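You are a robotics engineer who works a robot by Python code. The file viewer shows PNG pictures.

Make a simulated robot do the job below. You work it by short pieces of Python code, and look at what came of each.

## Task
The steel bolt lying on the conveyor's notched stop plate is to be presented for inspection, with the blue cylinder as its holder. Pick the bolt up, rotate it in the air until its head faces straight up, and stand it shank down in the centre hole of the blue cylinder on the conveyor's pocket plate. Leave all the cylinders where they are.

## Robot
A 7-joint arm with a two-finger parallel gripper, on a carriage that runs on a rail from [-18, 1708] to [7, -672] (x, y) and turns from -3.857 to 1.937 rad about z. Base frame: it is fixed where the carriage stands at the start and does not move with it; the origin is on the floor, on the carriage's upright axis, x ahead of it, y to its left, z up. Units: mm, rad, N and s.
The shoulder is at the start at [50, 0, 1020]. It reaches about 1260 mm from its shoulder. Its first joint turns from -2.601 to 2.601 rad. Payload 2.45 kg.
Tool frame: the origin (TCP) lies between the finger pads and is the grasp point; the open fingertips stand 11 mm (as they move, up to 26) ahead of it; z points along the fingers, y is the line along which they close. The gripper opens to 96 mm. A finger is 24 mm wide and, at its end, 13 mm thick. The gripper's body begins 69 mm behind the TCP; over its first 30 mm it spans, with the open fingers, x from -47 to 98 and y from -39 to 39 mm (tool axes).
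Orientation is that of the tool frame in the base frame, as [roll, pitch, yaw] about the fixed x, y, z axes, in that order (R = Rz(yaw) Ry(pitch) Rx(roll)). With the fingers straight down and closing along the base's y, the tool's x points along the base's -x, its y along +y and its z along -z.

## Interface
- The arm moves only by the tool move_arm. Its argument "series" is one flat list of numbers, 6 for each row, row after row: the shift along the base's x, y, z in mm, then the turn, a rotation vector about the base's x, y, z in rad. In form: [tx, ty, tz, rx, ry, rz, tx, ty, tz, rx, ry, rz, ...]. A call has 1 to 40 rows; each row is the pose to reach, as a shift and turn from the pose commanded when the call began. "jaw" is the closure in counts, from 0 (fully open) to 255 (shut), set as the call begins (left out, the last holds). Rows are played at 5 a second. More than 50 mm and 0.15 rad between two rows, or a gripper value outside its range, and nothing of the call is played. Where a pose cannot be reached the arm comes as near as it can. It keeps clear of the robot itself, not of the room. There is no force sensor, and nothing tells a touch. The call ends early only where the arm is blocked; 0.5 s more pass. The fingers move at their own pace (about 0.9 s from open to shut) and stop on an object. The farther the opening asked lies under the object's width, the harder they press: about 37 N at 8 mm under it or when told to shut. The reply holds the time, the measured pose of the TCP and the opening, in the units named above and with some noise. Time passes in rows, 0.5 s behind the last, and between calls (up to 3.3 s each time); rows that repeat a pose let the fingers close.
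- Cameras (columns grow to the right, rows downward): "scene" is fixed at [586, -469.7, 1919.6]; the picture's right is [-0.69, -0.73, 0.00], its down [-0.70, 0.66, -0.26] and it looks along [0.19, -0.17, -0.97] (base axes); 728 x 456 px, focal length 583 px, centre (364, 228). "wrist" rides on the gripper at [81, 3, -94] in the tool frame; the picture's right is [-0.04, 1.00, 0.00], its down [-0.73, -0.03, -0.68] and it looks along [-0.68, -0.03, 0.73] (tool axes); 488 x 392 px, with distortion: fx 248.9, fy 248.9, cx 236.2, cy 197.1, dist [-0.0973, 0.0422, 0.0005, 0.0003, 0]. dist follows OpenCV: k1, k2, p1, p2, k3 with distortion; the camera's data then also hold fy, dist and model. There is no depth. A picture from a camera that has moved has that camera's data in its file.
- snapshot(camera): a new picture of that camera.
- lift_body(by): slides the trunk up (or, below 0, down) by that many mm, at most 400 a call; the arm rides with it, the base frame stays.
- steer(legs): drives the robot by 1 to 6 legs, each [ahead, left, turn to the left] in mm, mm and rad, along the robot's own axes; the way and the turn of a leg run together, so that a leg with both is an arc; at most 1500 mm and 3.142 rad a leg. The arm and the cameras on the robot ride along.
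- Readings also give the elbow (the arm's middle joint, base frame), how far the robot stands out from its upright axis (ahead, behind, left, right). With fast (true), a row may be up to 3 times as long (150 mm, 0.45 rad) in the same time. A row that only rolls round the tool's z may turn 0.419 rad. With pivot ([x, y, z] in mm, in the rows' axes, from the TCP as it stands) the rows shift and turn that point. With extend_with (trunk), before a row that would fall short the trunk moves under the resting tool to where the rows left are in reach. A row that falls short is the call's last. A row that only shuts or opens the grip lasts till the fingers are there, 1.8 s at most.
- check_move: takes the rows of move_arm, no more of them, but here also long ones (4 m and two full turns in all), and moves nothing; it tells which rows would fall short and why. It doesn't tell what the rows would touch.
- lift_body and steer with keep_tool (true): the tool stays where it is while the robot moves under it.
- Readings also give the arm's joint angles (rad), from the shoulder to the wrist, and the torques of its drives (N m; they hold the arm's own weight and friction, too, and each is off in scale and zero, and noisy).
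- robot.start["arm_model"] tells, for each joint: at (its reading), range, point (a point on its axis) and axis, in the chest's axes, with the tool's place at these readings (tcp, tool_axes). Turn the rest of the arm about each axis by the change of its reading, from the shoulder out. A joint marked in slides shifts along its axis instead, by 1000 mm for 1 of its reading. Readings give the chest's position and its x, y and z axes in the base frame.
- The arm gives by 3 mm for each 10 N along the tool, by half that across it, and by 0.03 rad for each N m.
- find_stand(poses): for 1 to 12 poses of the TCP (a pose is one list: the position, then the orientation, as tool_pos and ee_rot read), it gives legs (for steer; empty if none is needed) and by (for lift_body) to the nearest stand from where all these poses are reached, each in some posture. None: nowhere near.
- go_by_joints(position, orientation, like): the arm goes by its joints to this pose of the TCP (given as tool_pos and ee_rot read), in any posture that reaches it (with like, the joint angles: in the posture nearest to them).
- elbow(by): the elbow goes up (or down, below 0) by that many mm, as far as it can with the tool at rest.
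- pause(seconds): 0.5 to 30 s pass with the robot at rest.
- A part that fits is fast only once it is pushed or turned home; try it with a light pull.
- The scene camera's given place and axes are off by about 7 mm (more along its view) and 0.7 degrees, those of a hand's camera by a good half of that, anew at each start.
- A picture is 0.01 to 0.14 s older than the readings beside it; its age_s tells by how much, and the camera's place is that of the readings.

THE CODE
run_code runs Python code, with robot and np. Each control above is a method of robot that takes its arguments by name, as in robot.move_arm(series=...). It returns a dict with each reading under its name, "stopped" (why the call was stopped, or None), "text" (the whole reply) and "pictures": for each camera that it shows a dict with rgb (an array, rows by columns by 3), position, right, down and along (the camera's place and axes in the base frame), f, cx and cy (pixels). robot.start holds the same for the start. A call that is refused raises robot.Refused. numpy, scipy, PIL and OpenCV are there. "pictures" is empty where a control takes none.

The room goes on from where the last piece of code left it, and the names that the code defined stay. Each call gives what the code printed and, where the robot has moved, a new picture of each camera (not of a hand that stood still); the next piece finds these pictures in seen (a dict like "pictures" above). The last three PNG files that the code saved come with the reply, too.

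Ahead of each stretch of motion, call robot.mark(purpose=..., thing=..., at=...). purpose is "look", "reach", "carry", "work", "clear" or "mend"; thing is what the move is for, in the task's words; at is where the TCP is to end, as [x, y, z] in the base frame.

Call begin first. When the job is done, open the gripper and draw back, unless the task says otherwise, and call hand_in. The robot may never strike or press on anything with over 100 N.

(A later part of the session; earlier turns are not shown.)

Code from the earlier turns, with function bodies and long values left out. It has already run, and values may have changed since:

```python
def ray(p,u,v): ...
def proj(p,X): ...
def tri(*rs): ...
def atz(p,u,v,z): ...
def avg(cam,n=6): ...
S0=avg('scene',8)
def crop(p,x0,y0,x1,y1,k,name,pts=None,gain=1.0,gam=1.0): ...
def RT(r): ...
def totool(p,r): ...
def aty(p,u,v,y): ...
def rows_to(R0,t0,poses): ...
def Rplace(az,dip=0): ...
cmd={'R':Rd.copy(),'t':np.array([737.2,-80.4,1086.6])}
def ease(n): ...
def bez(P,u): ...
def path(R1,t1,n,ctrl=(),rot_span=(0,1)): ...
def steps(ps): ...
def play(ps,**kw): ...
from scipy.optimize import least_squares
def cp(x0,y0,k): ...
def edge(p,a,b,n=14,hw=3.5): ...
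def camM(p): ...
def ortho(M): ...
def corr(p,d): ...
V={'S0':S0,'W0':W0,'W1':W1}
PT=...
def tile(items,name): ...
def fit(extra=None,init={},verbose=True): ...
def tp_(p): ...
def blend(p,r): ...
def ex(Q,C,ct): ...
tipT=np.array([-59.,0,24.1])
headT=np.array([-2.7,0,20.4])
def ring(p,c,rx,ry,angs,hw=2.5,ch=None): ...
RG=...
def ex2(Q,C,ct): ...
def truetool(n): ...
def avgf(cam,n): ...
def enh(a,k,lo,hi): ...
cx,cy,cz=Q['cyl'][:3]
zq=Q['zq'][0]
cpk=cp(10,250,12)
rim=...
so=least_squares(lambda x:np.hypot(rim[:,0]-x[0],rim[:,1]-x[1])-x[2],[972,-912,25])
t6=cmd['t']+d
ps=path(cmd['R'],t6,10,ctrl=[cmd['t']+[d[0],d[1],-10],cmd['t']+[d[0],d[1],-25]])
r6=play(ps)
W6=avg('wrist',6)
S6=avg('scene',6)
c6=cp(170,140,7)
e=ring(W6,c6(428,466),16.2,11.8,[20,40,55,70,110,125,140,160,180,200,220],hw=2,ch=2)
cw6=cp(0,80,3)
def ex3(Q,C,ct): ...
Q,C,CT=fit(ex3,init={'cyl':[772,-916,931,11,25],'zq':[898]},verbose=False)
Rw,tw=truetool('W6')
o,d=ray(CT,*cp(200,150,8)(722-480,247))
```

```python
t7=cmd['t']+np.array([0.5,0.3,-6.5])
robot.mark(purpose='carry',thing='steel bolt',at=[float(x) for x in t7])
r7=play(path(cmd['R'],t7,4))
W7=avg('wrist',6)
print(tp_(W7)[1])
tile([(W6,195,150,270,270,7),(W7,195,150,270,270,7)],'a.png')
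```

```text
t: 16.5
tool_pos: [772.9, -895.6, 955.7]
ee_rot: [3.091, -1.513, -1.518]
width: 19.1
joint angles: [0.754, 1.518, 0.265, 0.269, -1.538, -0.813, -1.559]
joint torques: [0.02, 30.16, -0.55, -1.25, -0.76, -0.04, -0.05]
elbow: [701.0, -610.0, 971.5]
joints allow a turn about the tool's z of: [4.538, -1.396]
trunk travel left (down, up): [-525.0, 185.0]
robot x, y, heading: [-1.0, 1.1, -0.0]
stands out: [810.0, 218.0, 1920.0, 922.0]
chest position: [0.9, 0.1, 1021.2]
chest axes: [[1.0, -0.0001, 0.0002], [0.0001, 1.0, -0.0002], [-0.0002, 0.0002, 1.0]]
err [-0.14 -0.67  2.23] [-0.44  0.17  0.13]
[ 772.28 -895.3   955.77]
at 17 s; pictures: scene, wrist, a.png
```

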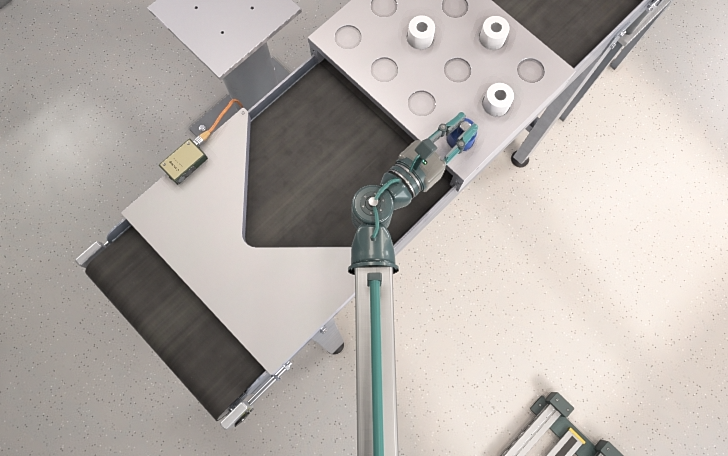

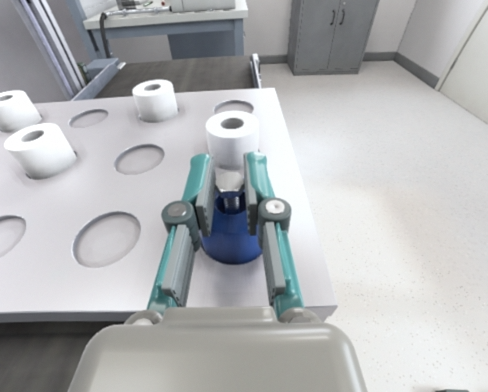

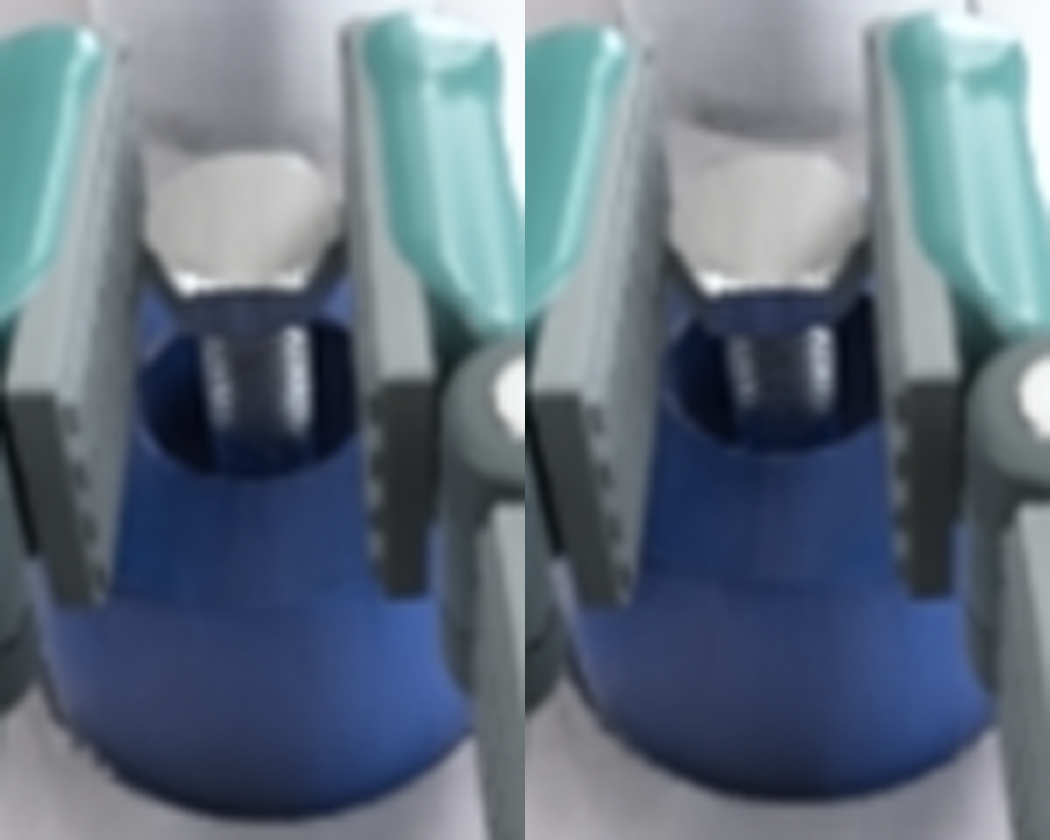

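```python
robot.mark(purpose='clear',thing='steel bolt',at=[float(cmd['t'][0]),float(cmd['t'][1]+70),float(cmd['t'][2]+80)])
r8=play([(cmd['R'],cmd['t'])],jaw=110)
W8=avg('wrist',4)
crop(W8,170,140,300,280,7,'a.png')
```

```text
t: 17.3
tool_pos: [772.7, -895.3, 952.6]
ee_rot: [-3.092, -1.506, -1.62]
width: 55.0
joint angles: [0.754, 1.517, 0.265, 0.269, -1.532, -0.813, -1.553]
joint torques: [0.69, 33.58, -0.55, -1.2, -1.09, -0.08, -0.11]
elbow: [698.0, -609.4, 970.6]
joints allow a turn about the tool's z of: [4.538, -1.396]
trunk travel left (down, up): [-525.0, 185.0]
robot x, y, heading: [-1.0, 1.1, -0.0]
stands out: [820.0, 219.0, 1920.0, 920.0]
chest position: [1.1, -0.1, 1021.1]
chest axes: [[1.0, 0.0, -0.0001], [0.0, 1.0, 0.0], [0.0001, 0.0, 1.0]]
err [-0.34 -0.37 -0.87] [-0.04 -0.18  0.02]
at 17 s; pictures: scene, wrist, a.png
```

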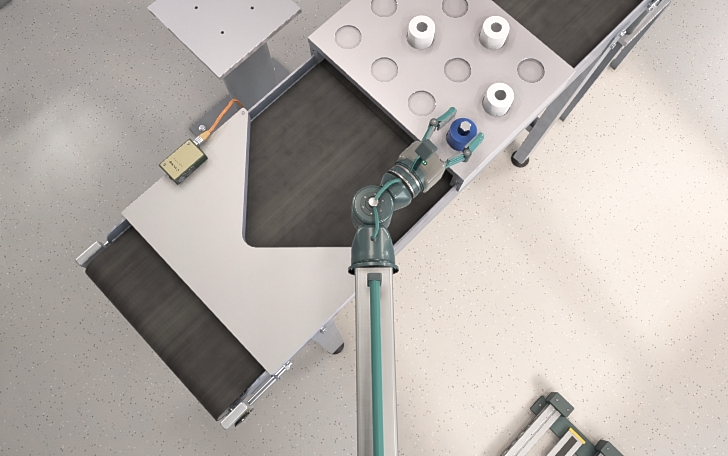

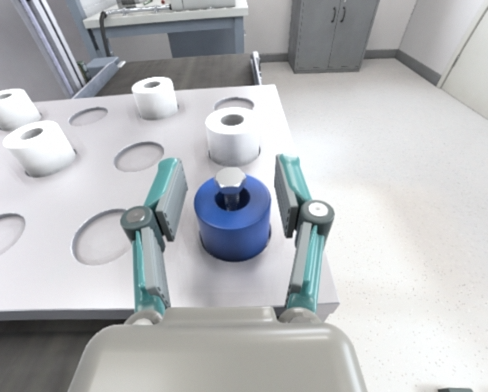

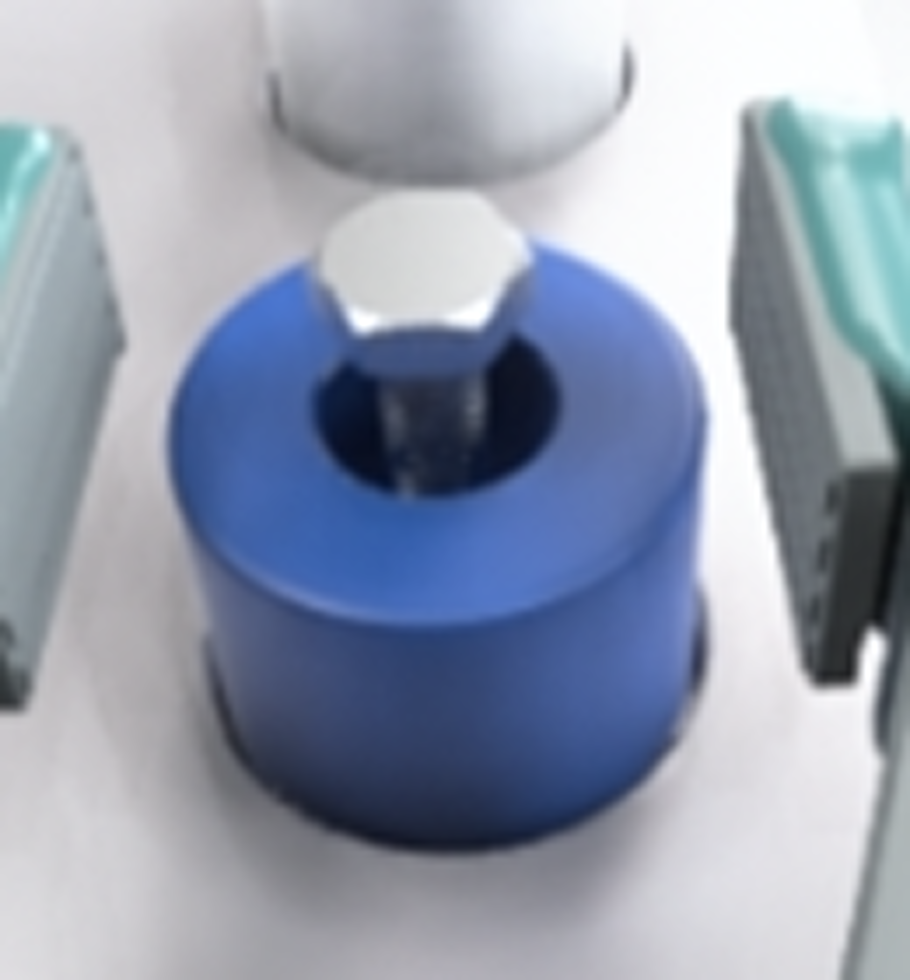

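```python
t9=cmd['t']+np.array([0,80,95.])
robot.mark(purpose='clear',thing='steel bolt',at=[float(x) for x in t9])
r9=play(path(cmd['R'],t9,7),jaw=0)
W9=avg('wrist',4); S9=avg('scene',6)
crop(W9,180,140,300,280,7,'a.png')
tile([(S0,400,0,560,170,4),(S9,400,0,560,170,4)],'b.png')
```

```text
t: 19.2
tool_pos: [772.8, -815.9, 1049.2]
ee_rot: [-3.094, -1.505, -1.619]
width: 96.0
joint angles: [0.693, 1.616, 0.237, 0.241, -1.449, -0.885, -1.681]
joint torques: [0.24, 31.71, 3.21, 1.69, -1.25, 0.04, -0.07]
elbow: [696.4, -536.0, 1057.9]
joints allow a turn about the tool's z of: [4.538, -1.222]
trunk travel left (down, up): [-525.0, 185.0]
robot x, y, heading: [-1.0, 1.1, -0.0]
stands out: [842.0, 219.0, 1920.0, 883.0]
chest position: [1.1, -0.1, 1021.1]
chest axes: [[1.0, 0.0, 0.0], [0.0, 1.0, 0.0], [0.0, 0.0, 1.0]]
err [-0.24 -0.97  0.73] [ 0.02 -0.18 -0.04]
at 19 s; pictures: scene, wrist, a.png, b.png
```

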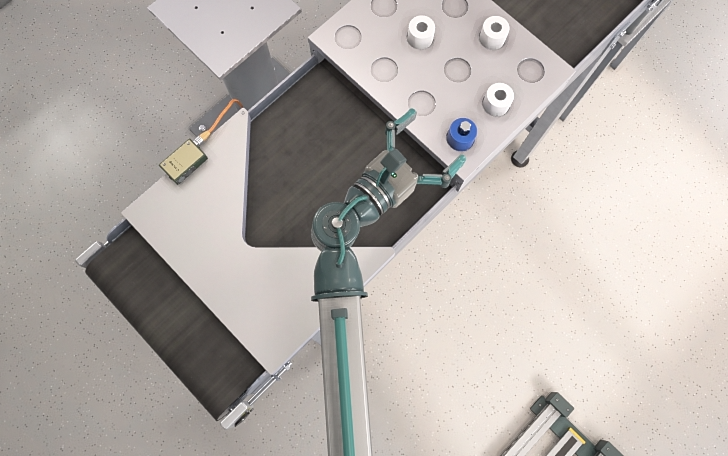

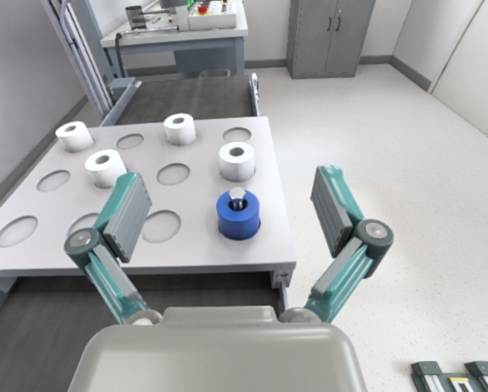

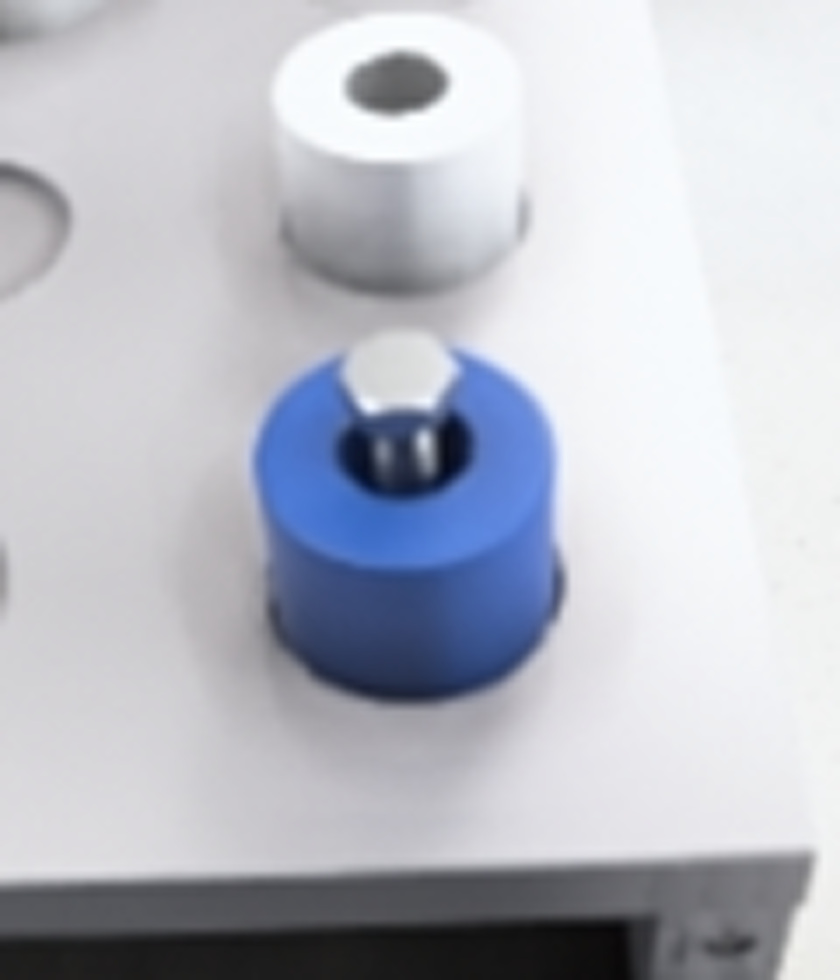

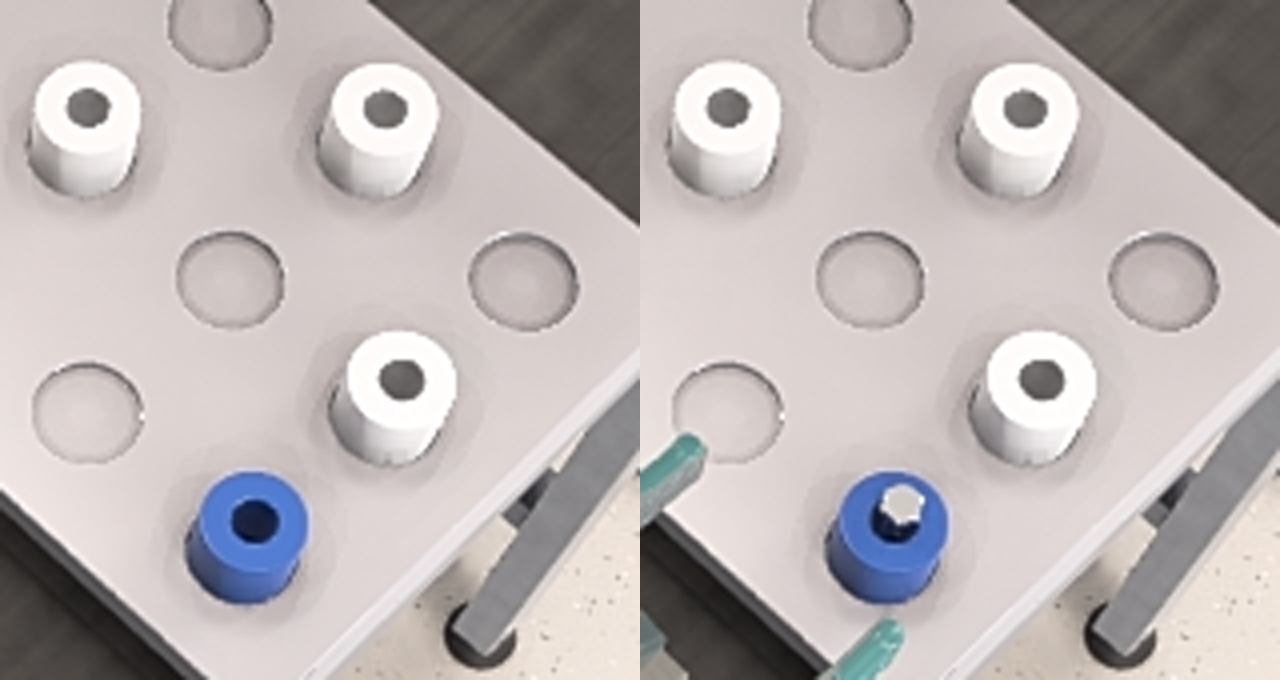

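Request:
hand_in()

```text
Handed in.
```

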